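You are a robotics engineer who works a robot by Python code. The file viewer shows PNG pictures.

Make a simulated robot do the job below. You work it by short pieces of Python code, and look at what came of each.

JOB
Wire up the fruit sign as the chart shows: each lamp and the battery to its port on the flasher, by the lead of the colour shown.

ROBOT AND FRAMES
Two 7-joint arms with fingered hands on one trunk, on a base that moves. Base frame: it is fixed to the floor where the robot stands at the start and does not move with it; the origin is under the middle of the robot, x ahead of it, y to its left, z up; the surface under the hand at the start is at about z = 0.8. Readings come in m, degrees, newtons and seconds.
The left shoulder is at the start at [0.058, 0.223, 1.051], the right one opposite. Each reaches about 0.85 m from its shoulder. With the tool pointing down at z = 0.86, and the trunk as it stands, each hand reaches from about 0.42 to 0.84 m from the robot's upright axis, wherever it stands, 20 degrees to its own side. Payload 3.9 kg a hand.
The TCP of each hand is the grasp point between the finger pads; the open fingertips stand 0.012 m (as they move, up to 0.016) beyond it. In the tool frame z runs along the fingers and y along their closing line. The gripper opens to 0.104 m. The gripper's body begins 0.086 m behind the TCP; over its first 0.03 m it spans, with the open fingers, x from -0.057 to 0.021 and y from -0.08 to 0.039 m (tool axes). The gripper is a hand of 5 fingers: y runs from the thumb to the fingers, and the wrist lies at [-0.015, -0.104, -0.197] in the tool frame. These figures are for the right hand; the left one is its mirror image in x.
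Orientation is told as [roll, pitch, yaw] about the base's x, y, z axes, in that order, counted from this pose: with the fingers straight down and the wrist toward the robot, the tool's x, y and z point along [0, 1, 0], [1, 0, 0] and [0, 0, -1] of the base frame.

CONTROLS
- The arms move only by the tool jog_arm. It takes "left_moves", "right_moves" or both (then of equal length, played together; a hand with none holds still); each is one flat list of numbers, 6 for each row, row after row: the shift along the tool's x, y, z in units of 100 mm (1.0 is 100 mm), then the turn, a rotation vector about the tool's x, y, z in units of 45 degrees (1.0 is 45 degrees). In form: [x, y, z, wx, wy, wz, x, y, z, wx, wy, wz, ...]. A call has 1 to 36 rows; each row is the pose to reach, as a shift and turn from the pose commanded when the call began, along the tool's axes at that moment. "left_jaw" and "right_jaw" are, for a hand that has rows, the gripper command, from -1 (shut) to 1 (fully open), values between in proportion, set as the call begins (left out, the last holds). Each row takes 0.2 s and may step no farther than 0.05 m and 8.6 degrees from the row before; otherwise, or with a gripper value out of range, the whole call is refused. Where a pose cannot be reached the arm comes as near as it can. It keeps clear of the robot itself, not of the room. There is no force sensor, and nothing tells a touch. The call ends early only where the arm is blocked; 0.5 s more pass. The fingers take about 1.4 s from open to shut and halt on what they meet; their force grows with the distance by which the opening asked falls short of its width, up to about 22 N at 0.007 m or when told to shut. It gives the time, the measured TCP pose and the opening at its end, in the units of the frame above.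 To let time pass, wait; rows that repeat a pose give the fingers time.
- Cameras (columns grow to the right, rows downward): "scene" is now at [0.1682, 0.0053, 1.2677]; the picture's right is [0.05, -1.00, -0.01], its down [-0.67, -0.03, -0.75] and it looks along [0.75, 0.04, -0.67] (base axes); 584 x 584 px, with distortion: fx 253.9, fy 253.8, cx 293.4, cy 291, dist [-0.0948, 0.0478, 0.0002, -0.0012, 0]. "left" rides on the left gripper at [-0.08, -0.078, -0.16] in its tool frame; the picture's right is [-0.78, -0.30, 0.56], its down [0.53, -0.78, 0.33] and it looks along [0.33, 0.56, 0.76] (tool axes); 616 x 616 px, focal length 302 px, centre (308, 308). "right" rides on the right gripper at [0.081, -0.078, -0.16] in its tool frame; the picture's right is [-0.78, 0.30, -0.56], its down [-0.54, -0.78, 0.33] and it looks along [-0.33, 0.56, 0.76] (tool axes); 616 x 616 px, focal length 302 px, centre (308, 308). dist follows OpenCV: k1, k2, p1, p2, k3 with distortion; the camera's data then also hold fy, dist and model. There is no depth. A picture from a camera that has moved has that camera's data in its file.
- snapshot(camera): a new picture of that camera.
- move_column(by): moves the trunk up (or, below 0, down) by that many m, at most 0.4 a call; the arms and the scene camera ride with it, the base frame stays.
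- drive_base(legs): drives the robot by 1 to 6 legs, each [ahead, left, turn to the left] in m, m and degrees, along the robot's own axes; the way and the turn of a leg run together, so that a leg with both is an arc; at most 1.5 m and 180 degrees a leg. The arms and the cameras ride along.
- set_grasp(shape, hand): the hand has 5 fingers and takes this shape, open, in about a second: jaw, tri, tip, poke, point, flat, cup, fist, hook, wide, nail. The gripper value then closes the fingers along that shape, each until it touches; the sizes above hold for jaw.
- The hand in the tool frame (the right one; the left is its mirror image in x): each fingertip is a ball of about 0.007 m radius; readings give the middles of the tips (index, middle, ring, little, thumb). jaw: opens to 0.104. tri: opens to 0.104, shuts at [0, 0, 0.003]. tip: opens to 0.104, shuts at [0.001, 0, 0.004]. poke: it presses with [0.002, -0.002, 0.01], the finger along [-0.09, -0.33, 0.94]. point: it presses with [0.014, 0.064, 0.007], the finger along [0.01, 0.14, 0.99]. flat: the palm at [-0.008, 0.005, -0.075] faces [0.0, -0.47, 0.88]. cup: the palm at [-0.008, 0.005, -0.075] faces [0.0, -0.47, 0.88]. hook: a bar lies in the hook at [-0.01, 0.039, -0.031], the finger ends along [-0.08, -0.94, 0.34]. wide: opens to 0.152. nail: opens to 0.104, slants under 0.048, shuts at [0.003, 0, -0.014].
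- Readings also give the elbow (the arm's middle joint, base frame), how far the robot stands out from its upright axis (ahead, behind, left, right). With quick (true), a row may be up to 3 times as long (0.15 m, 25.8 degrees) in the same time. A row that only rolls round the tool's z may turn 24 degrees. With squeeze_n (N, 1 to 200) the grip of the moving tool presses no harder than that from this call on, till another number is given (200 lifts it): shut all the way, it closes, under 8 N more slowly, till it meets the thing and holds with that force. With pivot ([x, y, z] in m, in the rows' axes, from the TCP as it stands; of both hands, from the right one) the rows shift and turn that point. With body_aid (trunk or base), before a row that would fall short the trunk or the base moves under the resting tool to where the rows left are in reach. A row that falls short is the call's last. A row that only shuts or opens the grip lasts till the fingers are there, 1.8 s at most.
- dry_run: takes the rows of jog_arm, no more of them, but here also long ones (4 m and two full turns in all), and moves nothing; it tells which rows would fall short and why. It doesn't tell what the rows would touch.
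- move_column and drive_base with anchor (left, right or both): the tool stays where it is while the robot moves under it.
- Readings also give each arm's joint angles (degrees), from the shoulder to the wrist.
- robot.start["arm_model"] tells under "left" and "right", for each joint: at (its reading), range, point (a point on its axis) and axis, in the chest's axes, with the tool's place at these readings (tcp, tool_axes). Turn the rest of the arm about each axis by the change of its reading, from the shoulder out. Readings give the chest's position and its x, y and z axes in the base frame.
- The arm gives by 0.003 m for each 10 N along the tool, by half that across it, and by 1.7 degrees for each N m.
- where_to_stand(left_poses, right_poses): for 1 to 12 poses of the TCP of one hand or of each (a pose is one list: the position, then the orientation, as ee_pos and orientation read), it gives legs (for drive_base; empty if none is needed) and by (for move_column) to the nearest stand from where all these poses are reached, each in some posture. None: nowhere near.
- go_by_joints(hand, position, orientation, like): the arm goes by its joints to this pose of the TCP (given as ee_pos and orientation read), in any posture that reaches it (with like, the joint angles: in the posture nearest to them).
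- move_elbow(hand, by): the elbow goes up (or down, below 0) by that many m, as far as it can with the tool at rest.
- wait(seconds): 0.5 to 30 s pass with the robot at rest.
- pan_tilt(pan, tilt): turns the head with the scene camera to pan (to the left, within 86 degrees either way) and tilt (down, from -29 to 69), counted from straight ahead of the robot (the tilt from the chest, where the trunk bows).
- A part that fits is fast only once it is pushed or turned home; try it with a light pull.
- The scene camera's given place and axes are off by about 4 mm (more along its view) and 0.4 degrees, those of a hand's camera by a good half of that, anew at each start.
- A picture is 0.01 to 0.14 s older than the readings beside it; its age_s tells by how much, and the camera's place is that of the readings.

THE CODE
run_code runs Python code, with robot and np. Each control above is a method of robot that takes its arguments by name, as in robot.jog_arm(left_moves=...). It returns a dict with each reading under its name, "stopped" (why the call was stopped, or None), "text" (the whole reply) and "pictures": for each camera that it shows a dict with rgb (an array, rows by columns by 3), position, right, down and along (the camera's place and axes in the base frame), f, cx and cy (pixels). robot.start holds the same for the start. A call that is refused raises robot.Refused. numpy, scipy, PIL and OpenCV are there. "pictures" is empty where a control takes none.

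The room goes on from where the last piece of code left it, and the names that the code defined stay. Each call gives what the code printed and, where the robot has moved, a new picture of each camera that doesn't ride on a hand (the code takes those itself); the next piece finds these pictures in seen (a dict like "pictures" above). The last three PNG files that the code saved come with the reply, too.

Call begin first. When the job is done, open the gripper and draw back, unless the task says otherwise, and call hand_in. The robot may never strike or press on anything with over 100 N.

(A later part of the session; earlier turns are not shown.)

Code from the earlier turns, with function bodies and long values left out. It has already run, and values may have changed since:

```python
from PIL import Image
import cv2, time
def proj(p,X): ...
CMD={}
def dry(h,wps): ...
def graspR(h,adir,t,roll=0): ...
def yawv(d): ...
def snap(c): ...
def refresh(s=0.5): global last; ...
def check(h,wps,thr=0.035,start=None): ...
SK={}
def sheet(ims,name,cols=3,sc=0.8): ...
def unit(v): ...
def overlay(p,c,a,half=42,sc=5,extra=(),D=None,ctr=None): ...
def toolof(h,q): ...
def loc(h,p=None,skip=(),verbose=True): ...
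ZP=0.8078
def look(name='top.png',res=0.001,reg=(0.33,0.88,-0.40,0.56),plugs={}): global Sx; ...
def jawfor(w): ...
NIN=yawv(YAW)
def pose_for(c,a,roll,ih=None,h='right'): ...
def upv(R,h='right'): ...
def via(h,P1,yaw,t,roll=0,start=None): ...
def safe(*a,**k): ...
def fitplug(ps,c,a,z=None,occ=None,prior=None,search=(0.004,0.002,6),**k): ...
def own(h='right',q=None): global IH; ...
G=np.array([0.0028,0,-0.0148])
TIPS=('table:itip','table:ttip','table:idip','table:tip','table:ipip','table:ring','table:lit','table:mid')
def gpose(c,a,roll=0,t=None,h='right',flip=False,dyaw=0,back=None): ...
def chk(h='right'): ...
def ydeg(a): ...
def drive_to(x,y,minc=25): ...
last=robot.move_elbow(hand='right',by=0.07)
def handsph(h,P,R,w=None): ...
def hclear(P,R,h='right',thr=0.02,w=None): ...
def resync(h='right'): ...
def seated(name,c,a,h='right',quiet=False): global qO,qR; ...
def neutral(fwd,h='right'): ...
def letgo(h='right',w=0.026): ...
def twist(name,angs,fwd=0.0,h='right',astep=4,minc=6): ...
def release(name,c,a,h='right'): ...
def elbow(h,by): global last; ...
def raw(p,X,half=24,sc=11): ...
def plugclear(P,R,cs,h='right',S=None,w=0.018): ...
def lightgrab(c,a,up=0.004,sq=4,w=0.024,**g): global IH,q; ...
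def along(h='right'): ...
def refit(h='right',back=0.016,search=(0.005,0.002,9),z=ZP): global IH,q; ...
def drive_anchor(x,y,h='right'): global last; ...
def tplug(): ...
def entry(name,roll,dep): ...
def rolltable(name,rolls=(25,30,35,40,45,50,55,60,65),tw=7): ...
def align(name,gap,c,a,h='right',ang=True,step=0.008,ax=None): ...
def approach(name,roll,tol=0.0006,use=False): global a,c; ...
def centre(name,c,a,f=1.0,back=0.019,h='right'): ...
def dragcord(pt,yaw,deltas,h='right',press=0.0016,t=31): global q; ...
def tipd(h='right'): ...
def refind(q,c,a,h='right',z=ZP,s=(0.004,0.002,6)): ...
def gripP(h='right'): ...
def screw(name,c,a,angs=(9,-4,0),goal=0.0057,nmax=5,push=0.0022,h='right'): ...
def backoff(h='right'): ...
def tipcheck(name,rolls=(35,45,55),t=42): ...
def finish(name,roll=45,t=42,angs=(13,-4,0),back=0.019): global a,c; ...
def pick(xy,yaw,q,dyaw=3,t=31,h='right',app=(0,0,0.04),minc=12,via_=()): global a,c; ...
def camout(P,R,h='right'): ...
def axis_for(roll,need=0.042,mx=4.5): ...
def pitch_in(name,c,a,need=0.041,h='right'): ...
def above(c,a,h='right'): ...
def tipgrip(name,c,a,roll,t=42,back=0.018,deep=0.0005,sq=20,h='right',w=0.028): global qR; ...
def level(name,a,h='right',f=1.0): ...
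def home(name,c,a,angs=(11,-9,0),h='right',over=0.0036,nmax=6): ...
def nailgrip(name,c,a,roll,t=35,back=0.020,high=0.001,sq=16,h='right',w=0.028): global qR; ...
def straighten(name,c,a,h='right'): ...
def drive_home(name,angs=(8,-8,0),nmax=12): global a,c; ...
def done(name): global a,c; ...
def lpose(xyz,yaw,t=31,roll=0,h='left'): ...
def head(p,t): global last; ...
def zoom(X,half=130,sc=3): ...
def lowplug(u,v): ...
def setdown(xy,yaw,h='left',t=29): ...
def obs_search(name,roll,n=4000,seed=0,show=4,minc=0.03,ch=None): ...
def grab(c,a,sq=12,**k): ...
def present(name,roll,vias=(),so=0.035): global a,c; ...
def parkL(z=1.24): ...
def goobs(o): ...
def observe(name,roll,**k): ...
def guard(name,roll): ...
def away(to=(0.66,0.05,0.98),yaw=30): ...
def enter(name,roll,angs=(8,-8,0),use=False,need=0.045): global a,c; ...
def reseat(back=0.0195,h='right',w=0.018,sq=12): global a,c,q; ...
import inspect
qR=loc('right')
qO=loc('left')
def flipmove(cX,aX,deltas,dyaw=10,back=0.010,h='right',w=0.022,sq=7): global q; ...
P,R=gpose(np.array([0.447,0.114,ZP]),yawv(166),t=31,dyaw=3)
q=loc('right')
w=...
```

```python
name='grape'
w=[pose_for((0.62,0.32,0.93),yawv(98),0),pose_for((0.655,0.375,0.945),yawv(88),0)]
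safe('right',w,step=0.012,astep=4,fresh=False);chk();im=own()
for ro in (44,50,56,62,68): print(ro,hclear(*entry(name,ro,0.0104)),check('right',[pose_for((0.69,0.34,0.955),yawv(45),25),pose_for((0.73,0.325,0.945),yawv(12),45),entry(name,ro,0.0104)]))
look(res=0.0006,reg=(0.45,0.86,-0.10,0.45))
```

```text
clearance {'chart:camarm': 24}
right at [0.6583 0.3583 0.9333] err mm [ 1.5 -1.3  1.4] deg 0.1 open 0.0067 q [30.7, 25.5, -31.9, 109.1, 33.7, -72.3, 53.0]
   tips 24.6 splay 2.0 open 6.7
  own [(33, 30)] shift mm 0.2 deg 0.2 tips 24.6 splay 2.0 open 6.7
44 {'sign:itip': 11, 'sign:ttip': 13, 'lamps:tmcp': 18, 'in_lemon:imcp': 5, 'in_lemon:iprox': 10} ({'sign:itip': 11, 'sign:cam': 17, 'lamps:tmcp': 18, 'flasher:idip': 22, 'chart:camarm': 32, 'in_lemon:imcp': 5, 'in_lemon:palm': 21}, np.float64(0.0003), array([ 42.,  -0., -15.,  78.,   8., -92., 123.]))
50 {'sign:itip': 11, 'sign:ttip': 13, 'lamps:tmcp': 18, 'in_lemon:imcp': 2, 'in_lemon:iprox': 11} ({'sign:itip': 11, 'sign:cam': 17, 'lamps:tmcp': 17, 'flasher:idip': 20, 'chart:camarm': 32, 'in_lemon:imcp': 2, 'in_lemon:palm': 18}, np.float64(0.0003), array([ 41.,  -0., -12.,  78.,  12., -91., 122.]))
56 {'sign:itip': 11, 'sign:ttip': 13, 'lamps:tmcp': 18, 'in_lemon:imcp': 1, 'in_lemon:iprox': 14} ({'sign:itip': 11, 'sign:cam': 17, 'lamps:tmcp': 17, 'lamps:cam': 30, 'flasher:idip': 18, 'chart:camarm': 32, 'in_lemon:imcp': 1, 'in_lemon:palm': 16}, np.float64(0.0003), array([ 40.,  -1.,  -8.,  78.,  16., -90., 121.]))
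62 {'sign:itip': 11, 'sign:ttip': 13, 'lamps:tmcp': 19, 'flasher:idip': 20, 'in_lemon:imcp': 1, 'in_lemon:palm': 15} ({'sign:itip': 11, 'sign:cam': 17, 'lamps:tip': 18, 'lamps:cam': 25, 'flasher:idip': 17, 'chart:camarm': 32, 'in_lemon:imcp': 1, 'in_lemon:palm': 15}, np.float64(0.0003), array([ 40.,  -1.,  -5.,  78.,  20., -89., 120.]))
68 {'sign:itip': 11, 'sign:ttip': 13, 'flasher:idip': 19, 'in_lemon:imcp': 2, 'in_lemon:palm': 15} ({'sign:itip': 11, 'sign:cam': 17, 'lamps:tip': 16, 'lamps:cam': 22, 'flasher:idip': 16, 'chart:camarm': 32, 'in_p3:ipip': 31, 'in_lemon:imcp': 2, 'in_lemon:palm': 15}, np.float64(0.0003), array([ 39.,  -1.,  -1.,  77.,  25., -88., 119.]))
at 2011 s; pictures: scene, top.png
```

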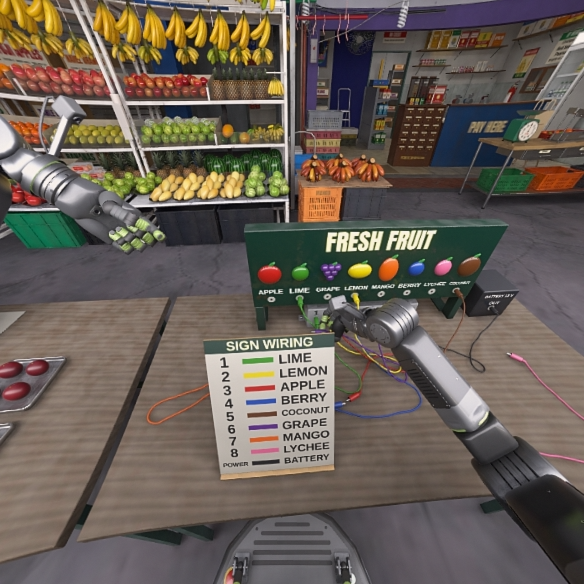

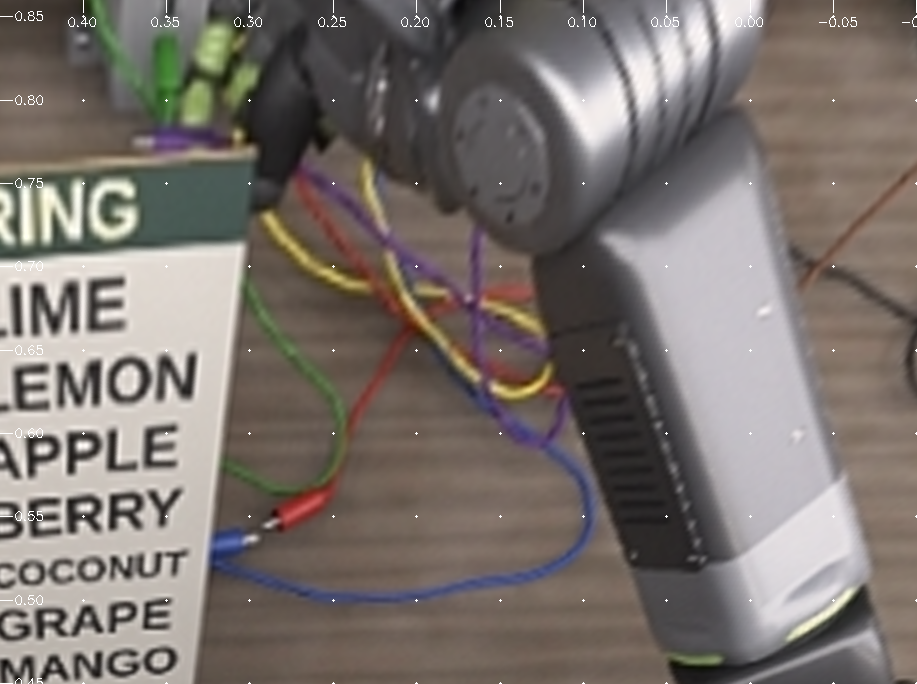

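```python
for ro in (0,8,14,20,26,32,38): print(ro,hclear(*entry(name,ro,0.0104)),check('right',[pose_for((0.69,0.34,0.955),yawv(45),20),pose_for((0.73,0.325,0.945),yawv(12),ro),entry(name,ro,0.0104)],thr=0.03)[0])
```

```text
0 {'sign:itip': 11, 'sign:ttip': 13} {'sign:itip': 11, 'sign:cam': 17, 'lamps:imcp': 28, 'chart:fore': -48, 'strut:fore': -16, 'in_lime:tip': 21, 'in_lemon:ipip': 16}
8 {'sign:itip': 11, 'sign:ttip': 13, 'in_lemon:ipip': 14} {'sign:itip': 11, 'sign:cam': 17, 'lamps:tbase': 29, 'chart:fore': -37, 'strut:fore': 1, 'in_lime:tip': 23, 'in_lemon:ipip': 10}
14 {'sign:itip': 11, 'sign:ttip': 13, 'in_lemon:ipip': 11} {'sign:itip': 11, 'sign:cam': 17, 'lamps:tbase': 27, 'chart:fore': -24, 'strut:fore': 14, 'in_lime:tip': 26, 'in_lemon:ipip': 7}
20 {'sign:itip': 11, 'sign:ttip': 13, 'in_lemon:ipip': 10, 'in_lemon:iprox': 16} {'sign:itip': 11, 'sign:cam': 17, 'lamps:tbase': 26, 'chart:fore': -13, 'strut:fore': 27, 'in_lime:tip': 29, 'in_lemon:ipip': 6}
26 {'sign:itip': 11, 'sign:ttip': 13, 'in_lemon:ipip': 10, 'in_lemon:iprox': 13} {'sign:itip': 11, 'sign:cam': 17, 'lamps:tmcp': 24, 'chart:fore': 0, 'in_lemon:ipip': 6}
32 {'sign:itip': 11, 'sign:ttip': 13, 'in_lemon:ipip': 11, 'in_lemon:iprox': 11} {'sign:itip': 11, 'sign:cam': 17, 'lamps:tmcp': 21, 'flasher:idip': 28, 'chart:fore': 13, 'in_lemon:ipip': 7, 'in_lemon:palm': 27}
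38 {'sign:itip': 11, 'sign:ttip': 13, 'lamps:tmcp': 19, 'in_lemon:imcp': 10, 'in_lemon:iprox': 10} {'sign:itip': 11, 'sign:cam': 17, 'lamps:tmcp': 19, 'flasher:idip': 25, 'chart:fore': 25, 'in_lemon:imcp': 10, 'in_lemon:palm': 24}
at 2011 s; pictures: none, as the robot has not moved
```

```python
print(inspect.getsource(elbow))
safe('right',[pose_for((0.68,0.345,0.955),yawv(55),20),pose_for((0.705,0.325,0.955),yawv(25),36)],step=0.012,astep=4,fresh=False);chk()
print(last['right_elbow'])
elbow('right',0.08)
print(last['right_elbow'])
for ro in (28,32,38,44): print(ro,check('right',[pose_for((0.73,0.325,0.945),yawv(12),ro),entry(name,ro,0.0104)],thr=0.04)[0])
```

```text
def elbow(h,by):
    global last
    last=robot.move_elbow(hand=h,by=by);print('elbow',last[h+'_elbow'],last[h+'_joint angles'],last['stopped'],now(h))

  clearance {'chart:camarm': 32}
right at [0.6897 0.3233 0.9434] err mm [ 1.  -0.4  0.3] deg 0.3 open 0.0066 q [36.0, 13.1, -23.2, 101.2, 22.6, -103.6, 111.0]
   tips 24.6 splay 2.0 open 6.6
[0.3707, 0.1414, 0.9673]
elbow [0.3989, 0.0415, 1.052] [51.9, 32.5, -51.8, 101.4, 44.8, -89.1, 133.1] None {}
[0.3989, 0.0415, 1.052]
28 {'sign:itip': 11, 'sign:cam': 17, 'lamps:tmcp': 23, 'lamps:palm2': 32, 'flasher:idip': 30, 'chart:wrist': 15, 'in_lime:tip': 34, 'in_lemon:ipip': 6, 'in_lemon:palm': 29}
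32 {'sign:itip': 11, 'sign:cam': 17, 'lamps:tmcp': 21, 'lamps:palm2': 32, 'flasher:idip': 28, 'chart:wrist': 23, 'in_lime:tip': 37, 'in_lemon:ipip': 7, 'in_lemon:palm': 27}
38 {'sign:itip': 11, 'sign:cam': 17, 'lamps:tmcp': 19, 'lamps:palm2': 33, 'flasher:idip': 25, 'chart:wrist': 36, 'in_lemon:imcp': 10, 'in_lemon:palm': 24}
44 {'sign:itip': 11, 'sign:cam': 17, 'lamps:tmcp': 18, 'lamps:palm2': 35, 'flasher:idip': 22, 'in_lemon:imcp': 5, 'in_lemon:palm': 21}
at 2017 s; pictures: scene
```

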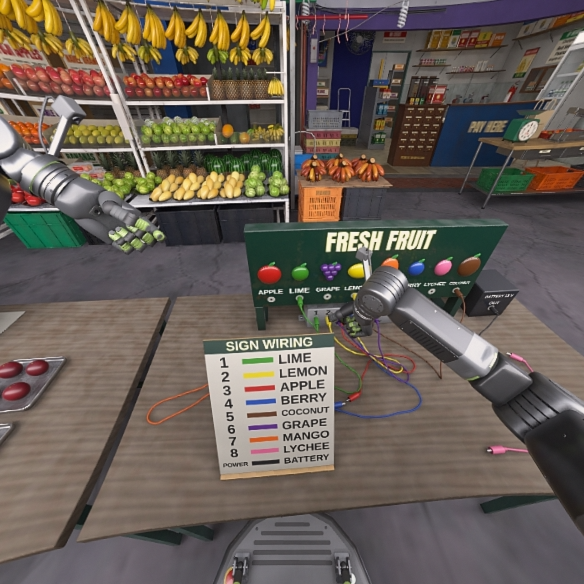

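```python
ROLL=35
observe(name,ROLL)
present(name,ROLL,[pose_for((0.73,0.323,0.947),yawv(12),35)])
Image.fromarray(np.hstack([qR['rgb'],qO['rgb']])).save('c.png')
```

```text
obs 0.198 [0.635 0.415 0.917] [-81.  53. -20.] stereo 74 los 29 clear 44 [468. 105.]
  obs 0.204 [0.633 0.433 0.909] [-69.  49. -16.] stereo 71 los 33 clear 48 [475.  78.]
  obs 0.211 [0.695 0.432 0.896] [-64.  41.   9.] stereo 72 los 31 clear 32 [491. 248.]
  obs 0.217 [0.659 0.462 0.903] [-51.  44.  -1.] stereo 67 los 37 clear 47 [520. 129.]
  obs 0.218 [0.656 0.444 0.919] [-51.  40. -10.] stereo 60 los 45 clear 39 [433. 106.]
  obs 0.230 [0.63  0.442 0.944] [-56.  47. -14.] stereo 58 los 47 clear 40 [415.  67.]
  cands 541 {'chartfore': 17}
{'sign:cam': 44, 'lamps:cam': 47, 'chart:fore': 44}
  clearance {'chart:wrist': 32, 'in_lemon:ipip': 24}
right at [0.7502 0.3286 0.9264] err mm [ 1.5 -0.4  0.3] deg 0.5 open 0.0066 q [54.7, 21.5, -53.5, 86.8, 33.1, -92.0, 149.3]
  own [(33, 30)] shift mm 0.4 deg 2.1 tips 24.6 splay 2.0 open 6.6
  stereo [(34, 34), (38, 35)] (5, 2) moved [0.3 0.1 1.1] deg 6.9 t 25.0 [ 0.0204 -0.0037 -0.0037] tips 24.6 splay 2.0 open 6.6
tip: gap 22.9 right -0.4 up 4.7 mm; axis right -1.0 up 7.4 deg
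at 2028 s; pictures: scene, b.png, c.png
```

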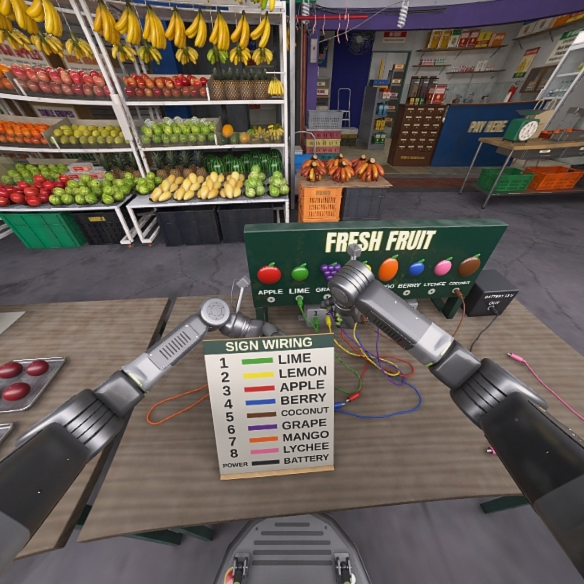

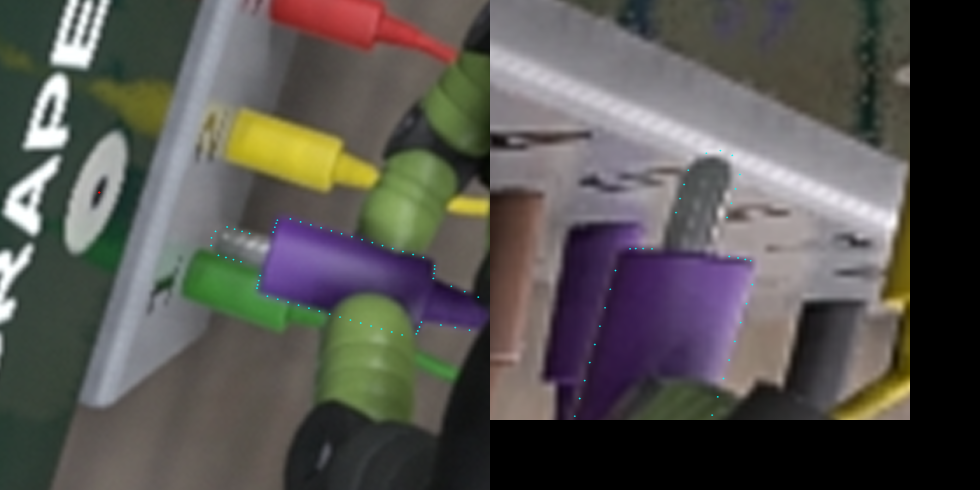

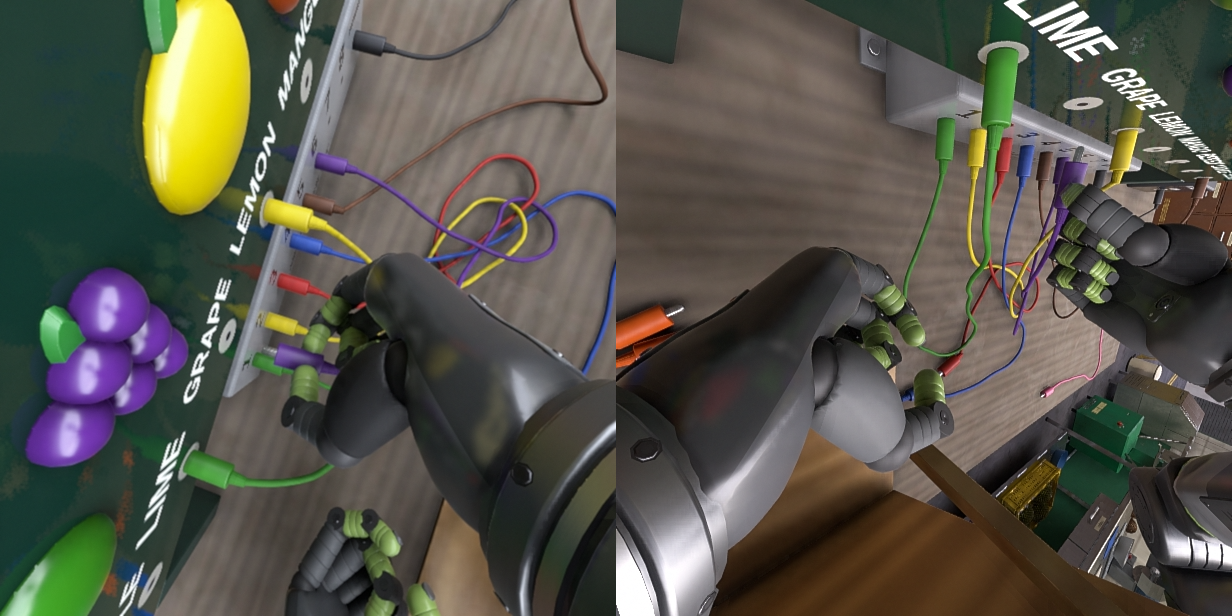

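```python
enter(name,ROLL,angs=(6,-7,0),need=0.040)
```

```text
entry clearance {'sign:tip': 19, 'in_lemon:ipip': 16, 'in_lemon:iprox': 17}
  stereo [(32, 30), (34, 32)] (4, 2) moved [ 0.1  0.8 -1.2] deg 1.2 t 25.6 [ 0.0198 -0.0036 -0.0024] tips 21.9 splay 2.7 open 6.0
   tip: gap 9.3 right -0.2 up -1.4 mm; axis right 3.7 up 7.3 deg
  stereo [(33, 30), (38, 36)] (1, 1) moved [ 0.   1.  -1.6] deg 2.0 t 27.2 [ 0.0188 -0.0035 -0.0007] tips 23.0 splay -0.1 open 5.7
   tip: gap 4.0 right -1.6 up -2.3 mm; axis right 1.9 up 6.6 deg
  stereo [(28, 27), (39, 34)] (1, 1) moved [-0.1  2.3 -0.2] deg 3.0 t 27.2 [ 0.0179 -0.0053  0.0005] tips 22.2 splay 1.6 open 5.0
   tip: gap 2.2 right -3.7 up 0.6 mm; axis right 1.3 up 8.9 deg
  stereo [(28, 26), (39, 34)] (1, 1) moved [-0.1 -0.   0.4] deg 0.5 t 27.6 [ 0.0179 -0.0054  0.0001] tips 22.2 splay 1.6 open 5.0
   tip: gap 2.0 right -0.4 up -0.2 mm; axis right 4.5 up 7.1 deg
  stereo [(28, 28), (39, 37)] (1, 1) moved [-0.1  0.6 -0.4] deg 1.7 t 26.4 [ 0.0175 -0.0057  0.0006] tips 22.2 splay 1.6 open 5.0
tip: gap -1.5 right -0.0 up 0.2 mm; axis right 4.1 up 8.7 deg cmd-actual mm: fwd 1.3 up -1.0 side -0.7 | N fwd 5 up -2 side -5
   pitch_in: shift 4.8, +1.3 deg
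   depth 2.2 axis r 3.8 u 4.2 [(29, 27), (35, 32)] grip back 20.3 above 6.4 tips 21.3 splay 1.3 open 3.9 cmd-actual mm: fwd 0.2 up -1.1 side 0.4 
   pitch_in: shift 2.9, +0.0 deg
   depth 2.4 axis r 0.2 u 1.5 [(31, 30), (43, 36)] grip back 19.5 above 10.1 tips 21.8 splay 2.1 open 4.2 cmd-actual mm: fwd 0.1 up -1.6 side 0.4 
   pitch_in: shift 2.5, +0.0 deg
   depth 2.3 axis r 0.7 u -0.7 [(30, 30), (41, 36)] grip back 20.1 above 9.9 tips 22.0 splay 2.2 open 3.6 cmd-actual mm: fwd 0.1 up -0.3 side -0.1 
   depth 6.6 axis r -5.4 u -5.5 [(8, 4), (23, 12)] grip back 23.9 above 6.9 tips 11.3 splay 1.8 open 0.0 cmd-actual mm: fwd 0.7 up -0.4 side -0.9 
{'sign:tip': 15, 'sign:ttip': 19, 'lamps:tmcp': 19, 'in_lemon:ipip': 15, 'in_lemon:iprox': 16}
Traceback (most recent call last):
  File "code270", line 1, in <module>
    enter(name,ROLL,angs=(6,-7,0),need=0.040)
    ~~~~~^^^^^^^^^^^^^^^^^^^^^^^^^^^^^^^^^^^^
  File "code216", line 17, in enter
    drive_home(name,angs);print(hclear(*toolof('right',qR)))
    ~~~~~~~~~~^^^^^^^^^^^
Halt: homing stopped {'sign:tip': 15, 'sign:ttip': 19, 'lamps:tmcp': 19, 'in_lemon:ipip': 15, 'in_lemon:iprox': 16}
at 2052 s; pictures: scene, b.png, a.png
```

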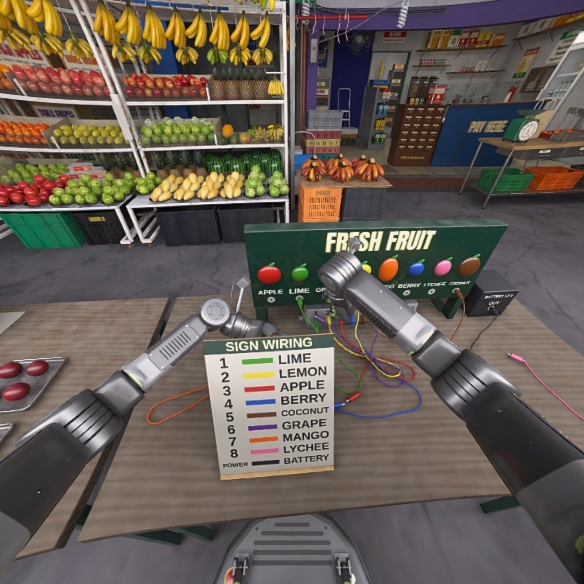

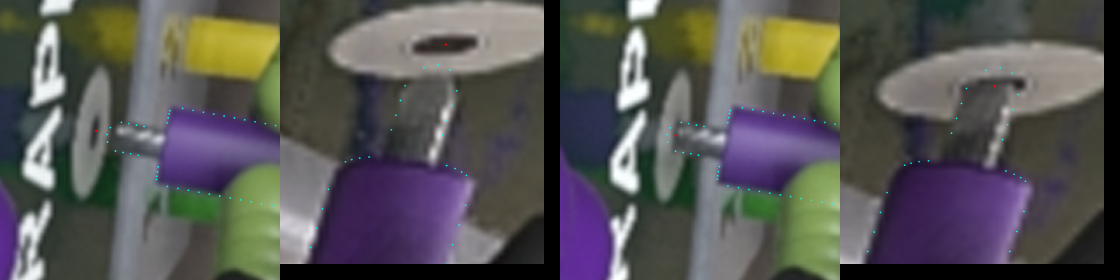

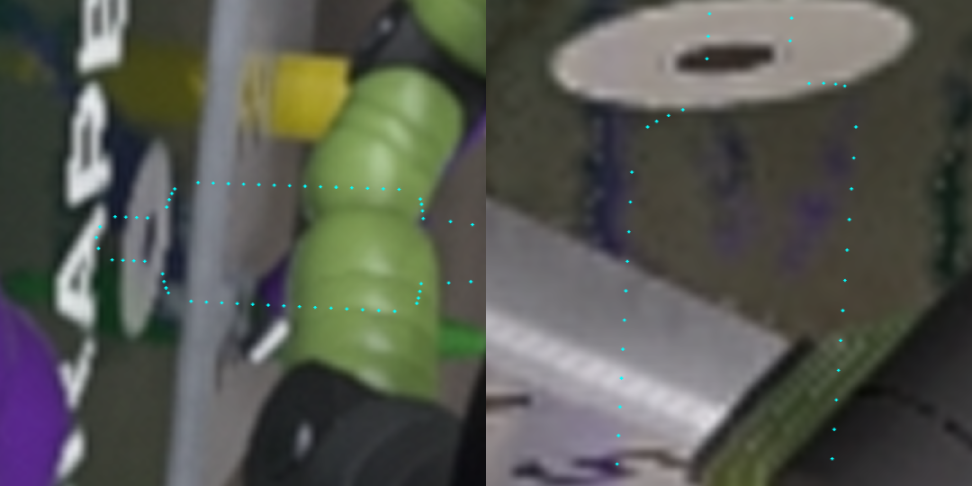

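```python
resync()
P,R=CMD['right']
safe('right',[(P-NIN*0.03+[0,0,0.01],R),(P-NIN*0.06+[0,-0.03,0.04],R)],fresh=False,step=0.015,minc=5,jaw=jawfor(0.028))
refresh(.5)
qR=loc('right');qO=loc('left');Image.fromarray(np.hstack([qR['rgb'],qO['rgb']])).save('c.png')
safe('right',via('right',(0.62,0.12,1.05),40,31,10),step=0.02,minc=15)
qR=loc('right');Image.fromarray(qR['rgb']).save('b.png')
look(res=0.0006,reg=(0.45,0.86,-0.10,0.45))
```

```text
clearance {'sign:tip': 28, 'lamps:tip': 30, 'in_lemon:ipip': 21}
right at [0.7191 0.2894 0.9721] err mm [-0.6 -1.7  0.5] deg 0.2 open 0.0288 q [54.0, 25.2, -48.6, 98.1, 33.1, -105.1, 160.4]
  loc right 6 of 6 [ 0.4 -1.4  0.5] [ 0.03  0.03 -0.01]
  loc left 2 of 2 [ 1.6  0.2 -0.5] [-0.02  0.01  0.04]
right at [0.6222 0.12   1.0494] err mm [ 2.2  0.  -0.6] deg 0.3 open 0.0288 q [50.0, 70.6, -40.9, 124.4, 53.3, -82.3, 108.1]
  loc right 6 of 6 [-0.2 -0.2  0.5] [-0.02  0.01  0.07]
at 2058 s; pictures: scene, c.png, b.png, top.png
```

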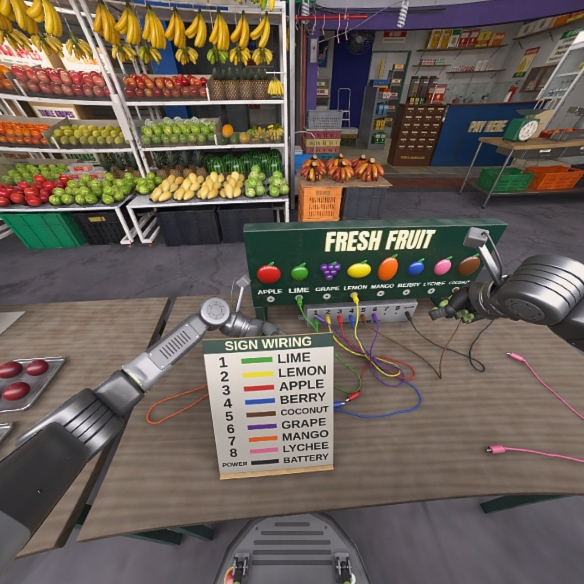

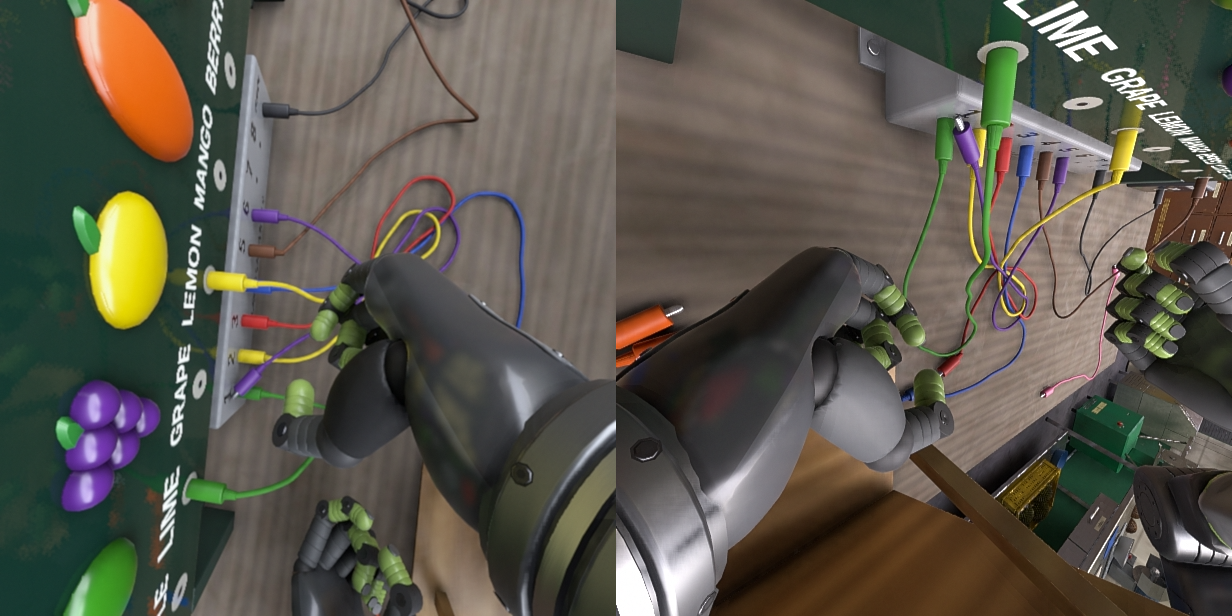

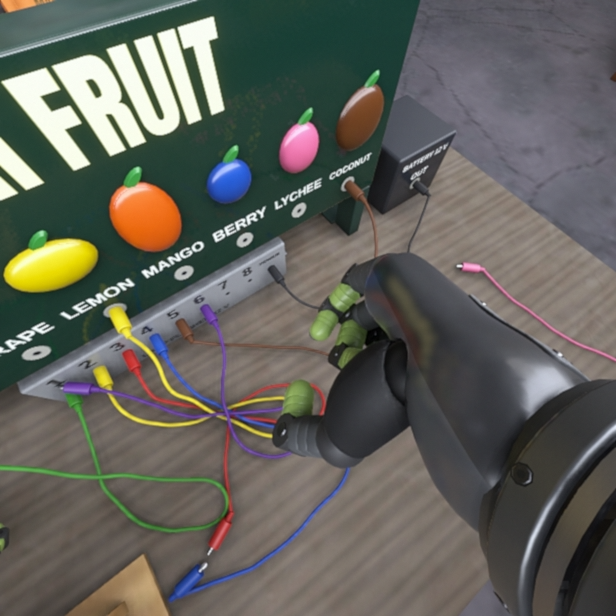

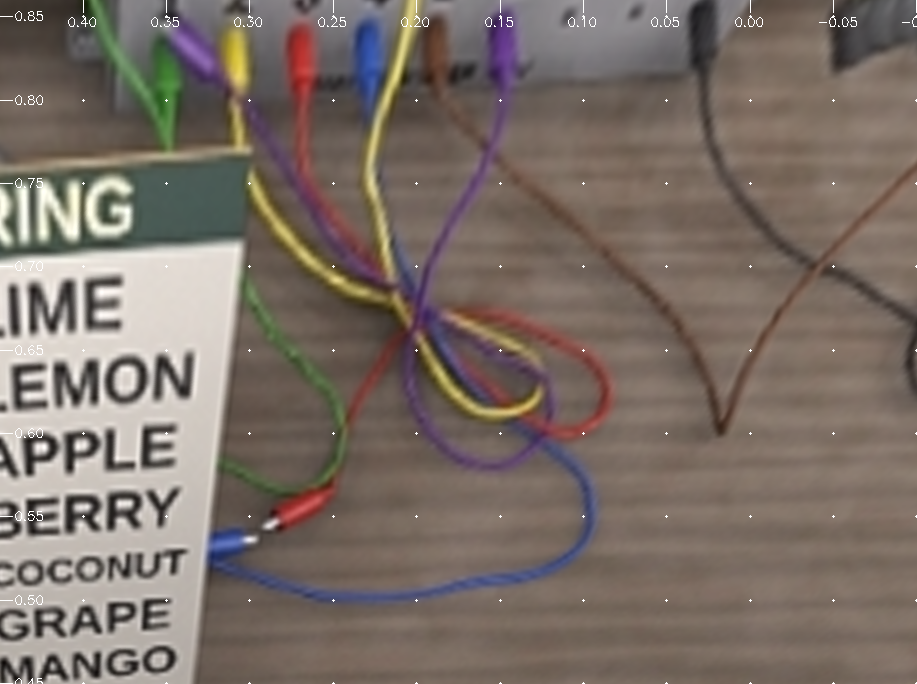

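```python
def tri(obs):
    A=np.zeros((3,3));b=np.zeros(3)
    for p,uv in obs:
        d=unit(p['along']+np.array(p['right'])*(uv[0]-p['cx'])/p['f']+np.array(p['down'])*(uv[1]-p['cy'])/p['f']);M=np.eye(3)-np.outer(d,d);A+=M;b+=M@p['position']
    return np.linalg.solve(A,b)
qO=loc('left')
f_=tri([(qR,(64,387)),(qO,(962-616,128))]);r_=tri([(qR,(90,389)),(qO,(971-616,162))]);print(f_,r_,np.linalg.norm(f_-r_))
c,a,D,info=fitplug([qR,qO],f_,unit(f_-r_),search=None,srs=(3,2,1.5,1.5,1.2));print(c,a,ydeg(a),info)
sheet([overlay(qR,c,a,45,8),overlay(qO,c,a,45,8)],'a.png',2,0.8)
```

```text
loc left 2 of 2 [ 1.1  0.8 -1.6] [-0.02  0.07  0.08]
[0.7901 0.3527 0.8623] [0.7732 0.3302 0.8557] 0.028900623815437298
[0.7909 0.3527 0.8599] [0.5611 0.8095 0.1727] 55.27041372453655 [(49, 39), (50, 46)]
at 2058 s; pictures: a.png
```

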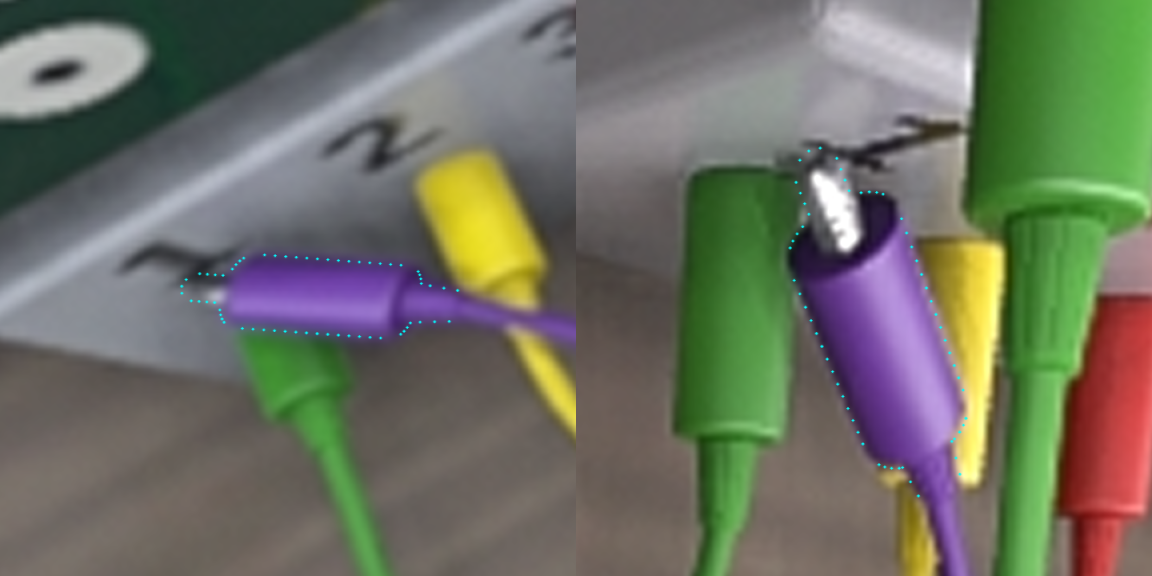

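```python
cP,aP=c.copy(),a.copy()
nb=[(SK[k],NIN) for k in ('p1','p2','p3')]
out=[]
for yaw in (15,25,35,45,55):
  for roll in (-40,-25,-10,5,20,35):
    for t in (31,42,52):
      for back in (0.018,0.024):
        for up in (0.0,0.003):
            R=graspR('right',yawv(yaw),t,roll);gp=cP-aP*back+upv(R)*up;P=gp-R@G
            hc=hclear(P,R,w=0.022,thr=0.03);hc={k:v for k,v in hc.items() if not k.startswith(('in_p1','in_p2'))}
            m=min(hc.values()) if hc else 30
            pc=min(x[1] for w_ in (0.022,0.012) for x in plugclear(P,R,nb,w=w_))
            out.append((min(m,pc+5),yaw,roll,t,back,up,m,min(hc,key=hc.get),pc))
for yaw in (15,25,35,45,55):
    for o in sorted([o for o in out if o[1]==yaw],reverse=True)[:4]:
        R=graspR('right',yawv(yaw),o[3],o[2]);P=cP-aP*o[4]+upv(R)*o[5]-R@G
        print(o,{k:v for k,v in check('right',[(P+[-0.04,-0.02,0.06],R),(P,R)],thr=0.02)[0].items() if k.startswith(('chart','strut'))})
```

```text
(np.float64(1.5), 15, 5, 42, 0.018, 0.003, 5, 'flasher:idip', np.float64(-3.5)) {'chart:wrist': -41, 'strut:wrist': -31}
(np.float64(1.5), 15, 5, 31, 0.018, 0.003, 4, 'flasher:idip', np.float64(-3.5)) {'chart:fore': -21, 'strut:wrist': 1}
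(1, 15, 5, 42, 0.024, 0.003, 1, 'in_p3:idip', np.float64(-3.2)) {'chart:wrist': -43, 'strut:wrist': -31}
(1, 15, 5, 31, 0.024, 0.003, 1, 'in_p3:idip', np.float64(-3.3)) {'chart:fore': -22, 'strut:wrist': -1}
(0, 25, 5, 42, 0.024, 0.003, 0, 'strut:wrist', np.float64(-3.6)) {'chart:wrist': -35, 'strut:wrist': -14}
(0, 25, 5, 31, 0.024, 0.003, 0, 'flasher:idip', np.float64(-3.8)) {'chart:wrist': -20, 'strut:wrist': 0}
(np.float64(-0.7999999999999998), 25, -10, 31, 0.024, 0.003, 1, 'flasher:idip', np.float64(-5.8)) {'chart:wrist': -49, 'strut:wrist': -36}
(np.float64(-1.5999999999999996), 25, 5, 42, 0.024, 0.0, -1, 'strut:wrist', np.float64(-6.6)) {'chart:wrist': -34, 'strut:wrist': -15}
(-5, 35, 5, 52, 0.024, 0.003, -5, 'flasher:idip', np.float64(-4.3)) {'chart:wrist': -10, 'strut:wrist': 12}
(-5, 35, 5, 52, 0.024, 0.0, -5, 'flasher:idip', np.float64(-7.1)) {'chart:wrist': -12, 'strut:wrist': 10}
(-6, 35, 20, 42, 0.024, 0.003, -6, 'flasher:ipip', np.float64(-10.0)) {'chart:wrist': 17}
(-6, 35, 5, 42, 0.024, 0.003, -6, 'flasher:idip', np.float64(-4.3)) {'chart:wrist': -17, 'strut:wrist': 11}
(-3, 45, -40, 52, 0.024, 0.003, -3, 'flasher:idip', np.float64(-3.1)) {'chart:camwire': -9, 'strut:cam': -10}
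(-3, 45, -40, 52, 0.024, 0.0, -3, 'flasher:idip', np.float64(-3.4)) {'chart:camwire': -10, 'strut:cam': -11}
(-7, 45, -40, 52, 0.018, 0.003, -7, 'flasher:idip', np.float64(-8.8)) {'chart:camwire': -12, 'strut:camwire': -11}
(-7, 45, -40, 52, 0.018, 0.0, -7, 'flasher:idip', np.float64(-8.8)) {'chart:camwire': -11, 'strut:camwire': -11}
(-7, 55, -40, 52, 0.024, 0.003, -7, 'flasher:idip', np.float64(-4.3)) {'chart:cam': 7, 'strut:cam': 12}
(-7, 55, -40, 52, 0.024, 0.0, -7, 'flasher:idip', np.float64(-4.8)) {'chart:cam': 7, 'strut:cam': 10}
(-7, 55, -40, 42, 0.024, 0.003, -7, 'flasher:idip', np.float64(-0.5)) {'chart:camwire': -5, 'strut:cam': -7}
(-7, 55, -40, 42, 0.024, 0.0, -7, 'flasher:idip', np.float64(-0.8)) {'chart:camwire': -6, 'strut:cam': -8}
at 2058 s; pictures: none, as the robot has not moved
```

```python
safe('right',via('right',(0.63,0.17,0.93),70,31,0),step=0.02,minc=15)
qR=loc('right');qO=loc('left')
Image.fromarray(cv2.resize(qR['rgb'][130:560,0:430],None,fx=2.4,fy=2.4,interpolation=cv2.INTER_CUBIC)).save('b.png')
Image.fromarray(cv2.resize(qO['rgb'][90:420,250:580],None,fx=3,fy=3,interpolation=cv2.INTER_CUBIC)).save('c.png')
```

```text
right at [0.6308 0.1713 0.932 ] err mm [0.8 1.3 2. ] deg 0.5 open 0.0288 q [35.9, 68.6, -50.9, 117.8, 39.2, -46.7, 85.8]
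  loc right 6 of 6 [-0.8  0.5  0.9] [-0.07 -0.01 -0.01]
  loc left 2 of 2 [ 1.1  0.6 -1.3] [-0.03  0.03  0.11]
at 2060 s; pictures: scene, b.png, c.png
```

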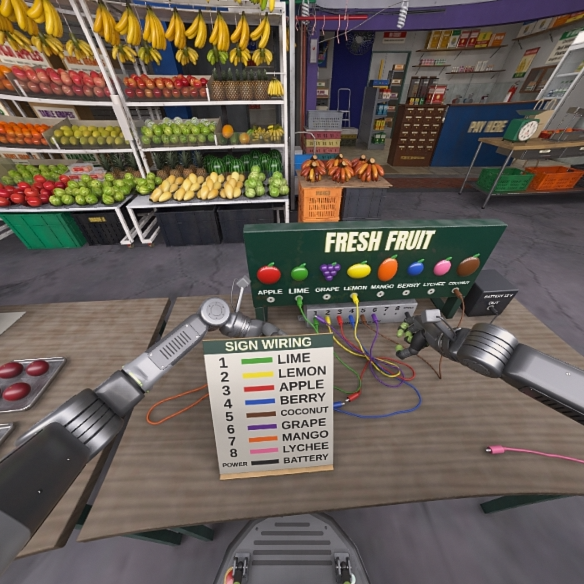

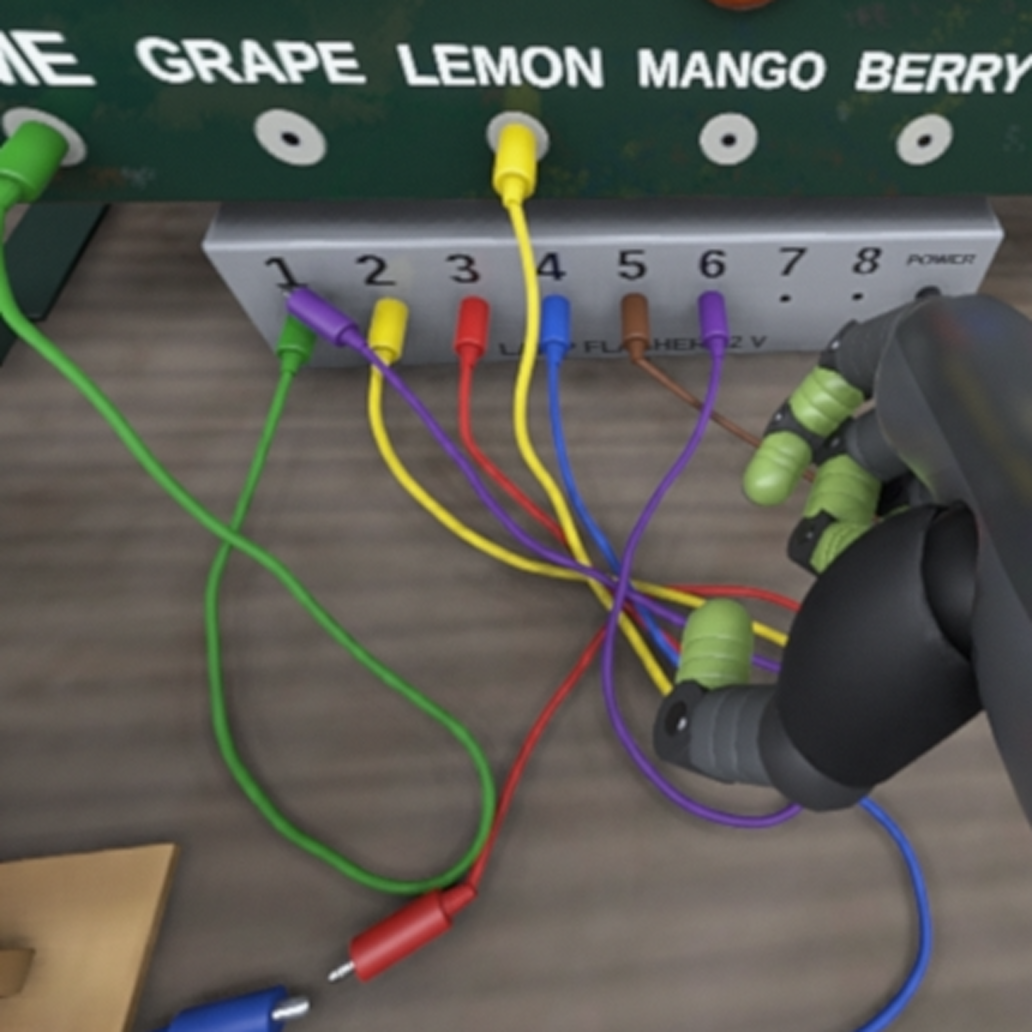

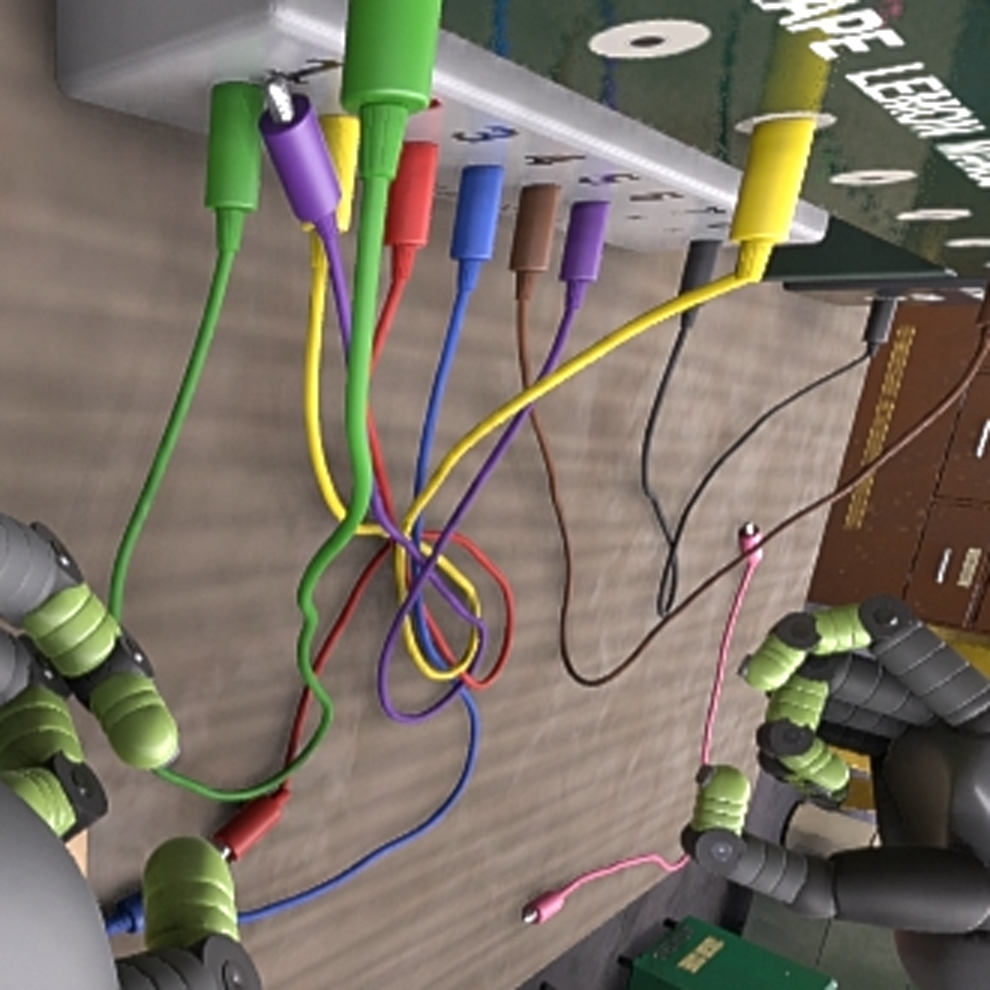

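```python
def ray(p,uv): return unit(p['along']+np.array(p['right'])*(uv[0]-p['cx'])/p['f']+np.array(p['down'])*(uv[1]-p['cy'])/p['f'])
def curve3(pA,ptsA,pB,polyB):
    polyB=np.array(polyB,float);out=[]
    dense=np.vstack([np.linspace(polyB[i],polyB[i+1],40) for i in range(len(polyB)-1)])
    for uv in ptsA:
        d=ray(pA,uv);zs=np.arange(0.802,0.95,0.0005);X=pA['position']+np.outer((zs-pA['position'][2])/d[2],d)
        e=np.linalg.norm(proj(pB,X)[:,None]-dense[None],axis=2).min(1);i=e.argmin();out.append(X[i]);print(np.round(X[i],4),'%.1f'%e[i])
    return np.array(out)
cb=lambda L:[((u+.5)/2.4-.5,(v+.5)/2.4-.5+130) for u,v in L];cc_=lambda L:[((u+.5)/3-.5+250,(v+.5)/3-.5+90) for u,v in L]
print('purple');PU=curve3(qR,cb([(368,350),(400,388),(430,425),(460,463),(490,502),(530,545),(570,565)]),qO,cc_([(326,230),(335,280),(343,330),(350,370),(362,440),(375,495),(388,530),(420,560)]))
print('yellow');YE=curve3(qR,cb([(377,385),(376,430),(395,472),(440,515),(490,548),(540,568)]),qO,cc_([(319,260),(314,330),(311,400),(318,465),(335,512),(355,528),(390,532)]))
print('red');RE=curve3(qR,cb([(466,380),(464,420),(478,458),(510,490),(550,527)]),qO,cc_([(399,280),(385,325),(374,365),(373,420),(383,475),(393,520)]))
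print('lemon');LE=curve3(qR,cb([(517,215),(530,280),(530,340),(521,410),(530,462),(555,500),(575,545)]),qO,cc_([(745,277),(680,303),(600,350),(520,405),(455,455),(420,500),(405,535),(402,580)]))
```

```text
purple
[0.7696 0.3201 0.851 ] 0.3
[0.7528 0.3044 0.8455] 0.1
[0.7362 0.2897 0.841 ] 0.1
[0.7197 0.2753 0.8365] 0.3
[0.7024 0.2608 0.8335] 0.2
[0.6837 0.2426 0.831 ] 0.1
[0.6756 0.2259 0.829 ] 0.1
yellow
[0.7547 0.3148 0.845 ] 0.3
[0.7316 0.3103 0.8435] 0.1
[0.7133 0.2997 0.8395] 0.3
[0.6852 0.2726 0.8545] 0.1
[0.6825 0.2583 0.831 ] 0.1
[0.6842 0.242  0.807 ] 0.0
red
[0.7586 0.2774 0.8445] 0.1
[0.7398 0.2762 0.84  ] 0.0
[0.7223 0.2682 0.8365] 0.1
[0.7096 0.254  0.831 ] 0.2
[0.6952 0.2365 0.8245] 0.1
lemon
[0.7674 0.2417 0.9305] 0.5
[0.7564 0.2391 0.909 ] 0.4
[0.743  0.2404 0.89  ] 0.3
[0.7241 0.2449 0.8695] 0.1
[0.7101 0.2423 0.853 ] 0.2
[0.6994 0.2328 0.8405] 0.1
[0.6845 0.2247 0.829 ] 0.1
at 2060 s; pictures: none, as the robot has not moved
```

```python
def dens(C,n=8): return np.vstack([np.linspace(C[i],C[i+1],n) for i in range(len(C)-1)])
YE2=np.array([[0.7547,0.3148,0.845],[0.7316,0.3103,0.8435],[0.7133,0.2997,0.8395],[0.697,0.281,0.836],[0.6825,0.2583,0.831],[0.675,0.235,0.825]])
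gpc=np.array([0.743,0.2957,0.8428])
def cordclear(P,R,C,w=0.008,h='right'):
    X,r,n=handsph(h,P,R,w);d=np.linalg.norm(X[:,None]-dens(C)[None],axis=2).min(1)-r-0.002;i=d.argmin();return n[i],round(d[i]*1e3)
out=[]
for yaw in (35,45,55,65,75):
  for roll in (-30,-20,-10,0,10):
    for t in (20,31,42):
        R=graspR('right',yawv(yaw),t,roll);P=gpc-R@G
        hc=hclear(P,R,w=0.008,thr=0.03);m=min(hc.values()) if hc else 30
        le=cordclear(P,R,LE)
        ck={k:v for k,v in check('right',[(P+[-0.04,-0.04,0.06],R),(P,R)],thr=0.04)[0].items() if k.startswith(('chart','strut'))}
        mc=min(ck.values()) if ck else 40
        out.append((min(m,mc-10,le[1]+12),yaw,roll,t,m,min(hc,key=hc.get) if hc else '',mc,le,cordclear(P,R,YE2),cordclear(P,R,RE)))
for o in sorted(out,key=lambda o:-o[0])[:10]: print(o)
```

```text
(3, 75, -30, 20, 3, 'in_p3:idip', 18, ('palm', -9), ('tip', -4), ('mid', 4))
(2, 45, -20, 42, 2, 'in_p3:idip', 12, ('palm', -10), ('ttip', 2), ('lit', -2))
(-1, 35, 0, 42, 3, 'in_p3:idip', 9, ('palm', -12), ('ttip', 0), ('ring', -8))
(-1, 35, 10, 20, 0, 'in_p4:ipip', 21, ('palm', -13), ('ttip', 0), ('idip', -4))
(-1, 55, -20, 31, -1, 'in_p3:idip', 16, ('palm', -10), ('tip', -1), ('mid', 1))
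(-1, 65, -30, 31, 2, 'in_p3:idip', 21, ('palm', -13), ('tip', -2), ('mid', 3))
(-2, 55, -30, 42, 3, 'in_p3:idip', 23, ('palm', -14), ('tip', 1), ('mid', 1))
(-2, 65, -20, 20, -2, 'in_p3:idip', 12, ('palm', -8), ('tip', -4), ('mid', 3))
(-2, 75, -20, 20, -2, 'in_p3:idip', 26, ('palm', -13), ('tip', -7), ('mid', 1))
(-3, 35, 10, 31, 0, 'in_p4:ipip', 23, ('palm', -15), ('ttip', 0), ('ring', -5))
at 2060 s; pictures: none, as the robot has not moved
```

```python
gpc=np.array([0.740,0.293,0.842])
R=graspR('right',yawv(55),42,-28);P=gpc-R@G;U=upv(R);Rc,Pc=R,P
print(hclear(P,R,w=0.01,thr=0.03),cordclear(P,R,LE),cordclear(P,R,YE2),cordclear(P,R,RE))
w=via('right',P+U*0.06+[-0.02,-0.02,0.0],55,42,-28)+[(P+U*0.02,R)]
print(check('right',w+[(P,R)]))
```

```text
{'table:tip': 17, 'table:ttip': 28, 'strut:cam': 26, 'in_p2:itip': 20, 'in_p2:idip': 27, 'in_p3:idip': 4, 'in_p3:itip': 12, 'in_p4:idip': 24, 'in_p4:mid': 24} ('palm', -14) ('tip', 0) ('mid', 2)
({'table:tip': 13, 'table:palm2': 33, 'sign:ipip': 33, 'flasher:idip': 30, 'strut:cam': 28, 'in_p2:itip': 20, 'in_p3:itip': 4, 'in_p4:idip': 20, 'in_lemon:ipip': 10}, np.float64(0.0), array([ 23.,  23., -47.,  85., -42., -41., 118.]))
at 2060 s; pictures: none, as the robot has not moved
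```

```python
safe('right',w,jaw=jawfor(0.010),step=0.015,astep=5,minc=4,allow=TIPS+('itip','idip','tip','ipip'))
refresh(.5);qR=loc('right');qO=loc('left')
def mark(p,pts,ctr,half=70,sc=5,cols=None):
    u0=np.round(proj(p,ctr)).astype(int)-half
    M=np.array([[sc,0,(.5-u0[0])*sc-.5],[0,sc,(.5-u0[1])*sc-.5]],float)
    im=cv2.warpAffine(p['rgb'],M,(2*half*sc,2*half*sc),flags=cv2.INTER_CUBIC)
    for i,X in enumerate(pts): cv2.circle(im,tuple(np.round((M@np.r_[proj(p,X),1])).astype(int)),3,(0,255,255) if i else (255,255,255),-1)
    return im
sheet([mark(qR,[gpc]+list(PU),gpc),mark(qO,[gpc]+list(PU),gpc)],'a.png',2,0.8);print(toolof('right',qR)[0]-Pc,tipd())
```

```text
clearance {'table:tip': 31, 'sign:ipip': 33, 'flasher:idip': 30, 'strut:cam': 35, 'in_p2:itip': 32, 'in_p3:itip': 13, 'in_p4:mid': 24, 'in_lemon:ipip': 10}
right at [0.7492 0.2858 0.8462] err mm [-0.8 -1.8 -2.6] deg 0.3 open 0.0109 q [23.2, 26.2, -46.1, 89.2, -37.5, -42.5, 115.0]
  loc right 4 of 4 [-0.6 -1.3  0.2] [-0.01 -0.01  0.13]
  loc left 2 of 2 [-0.1  0.4 -0.9] [-0.04  0.02  0.1 ]
[ 0.0009 -0.0098  0.0156] tips 25.9 splay 1.4 open 11.3
at 2064 s; pictures: scene, a.png
```

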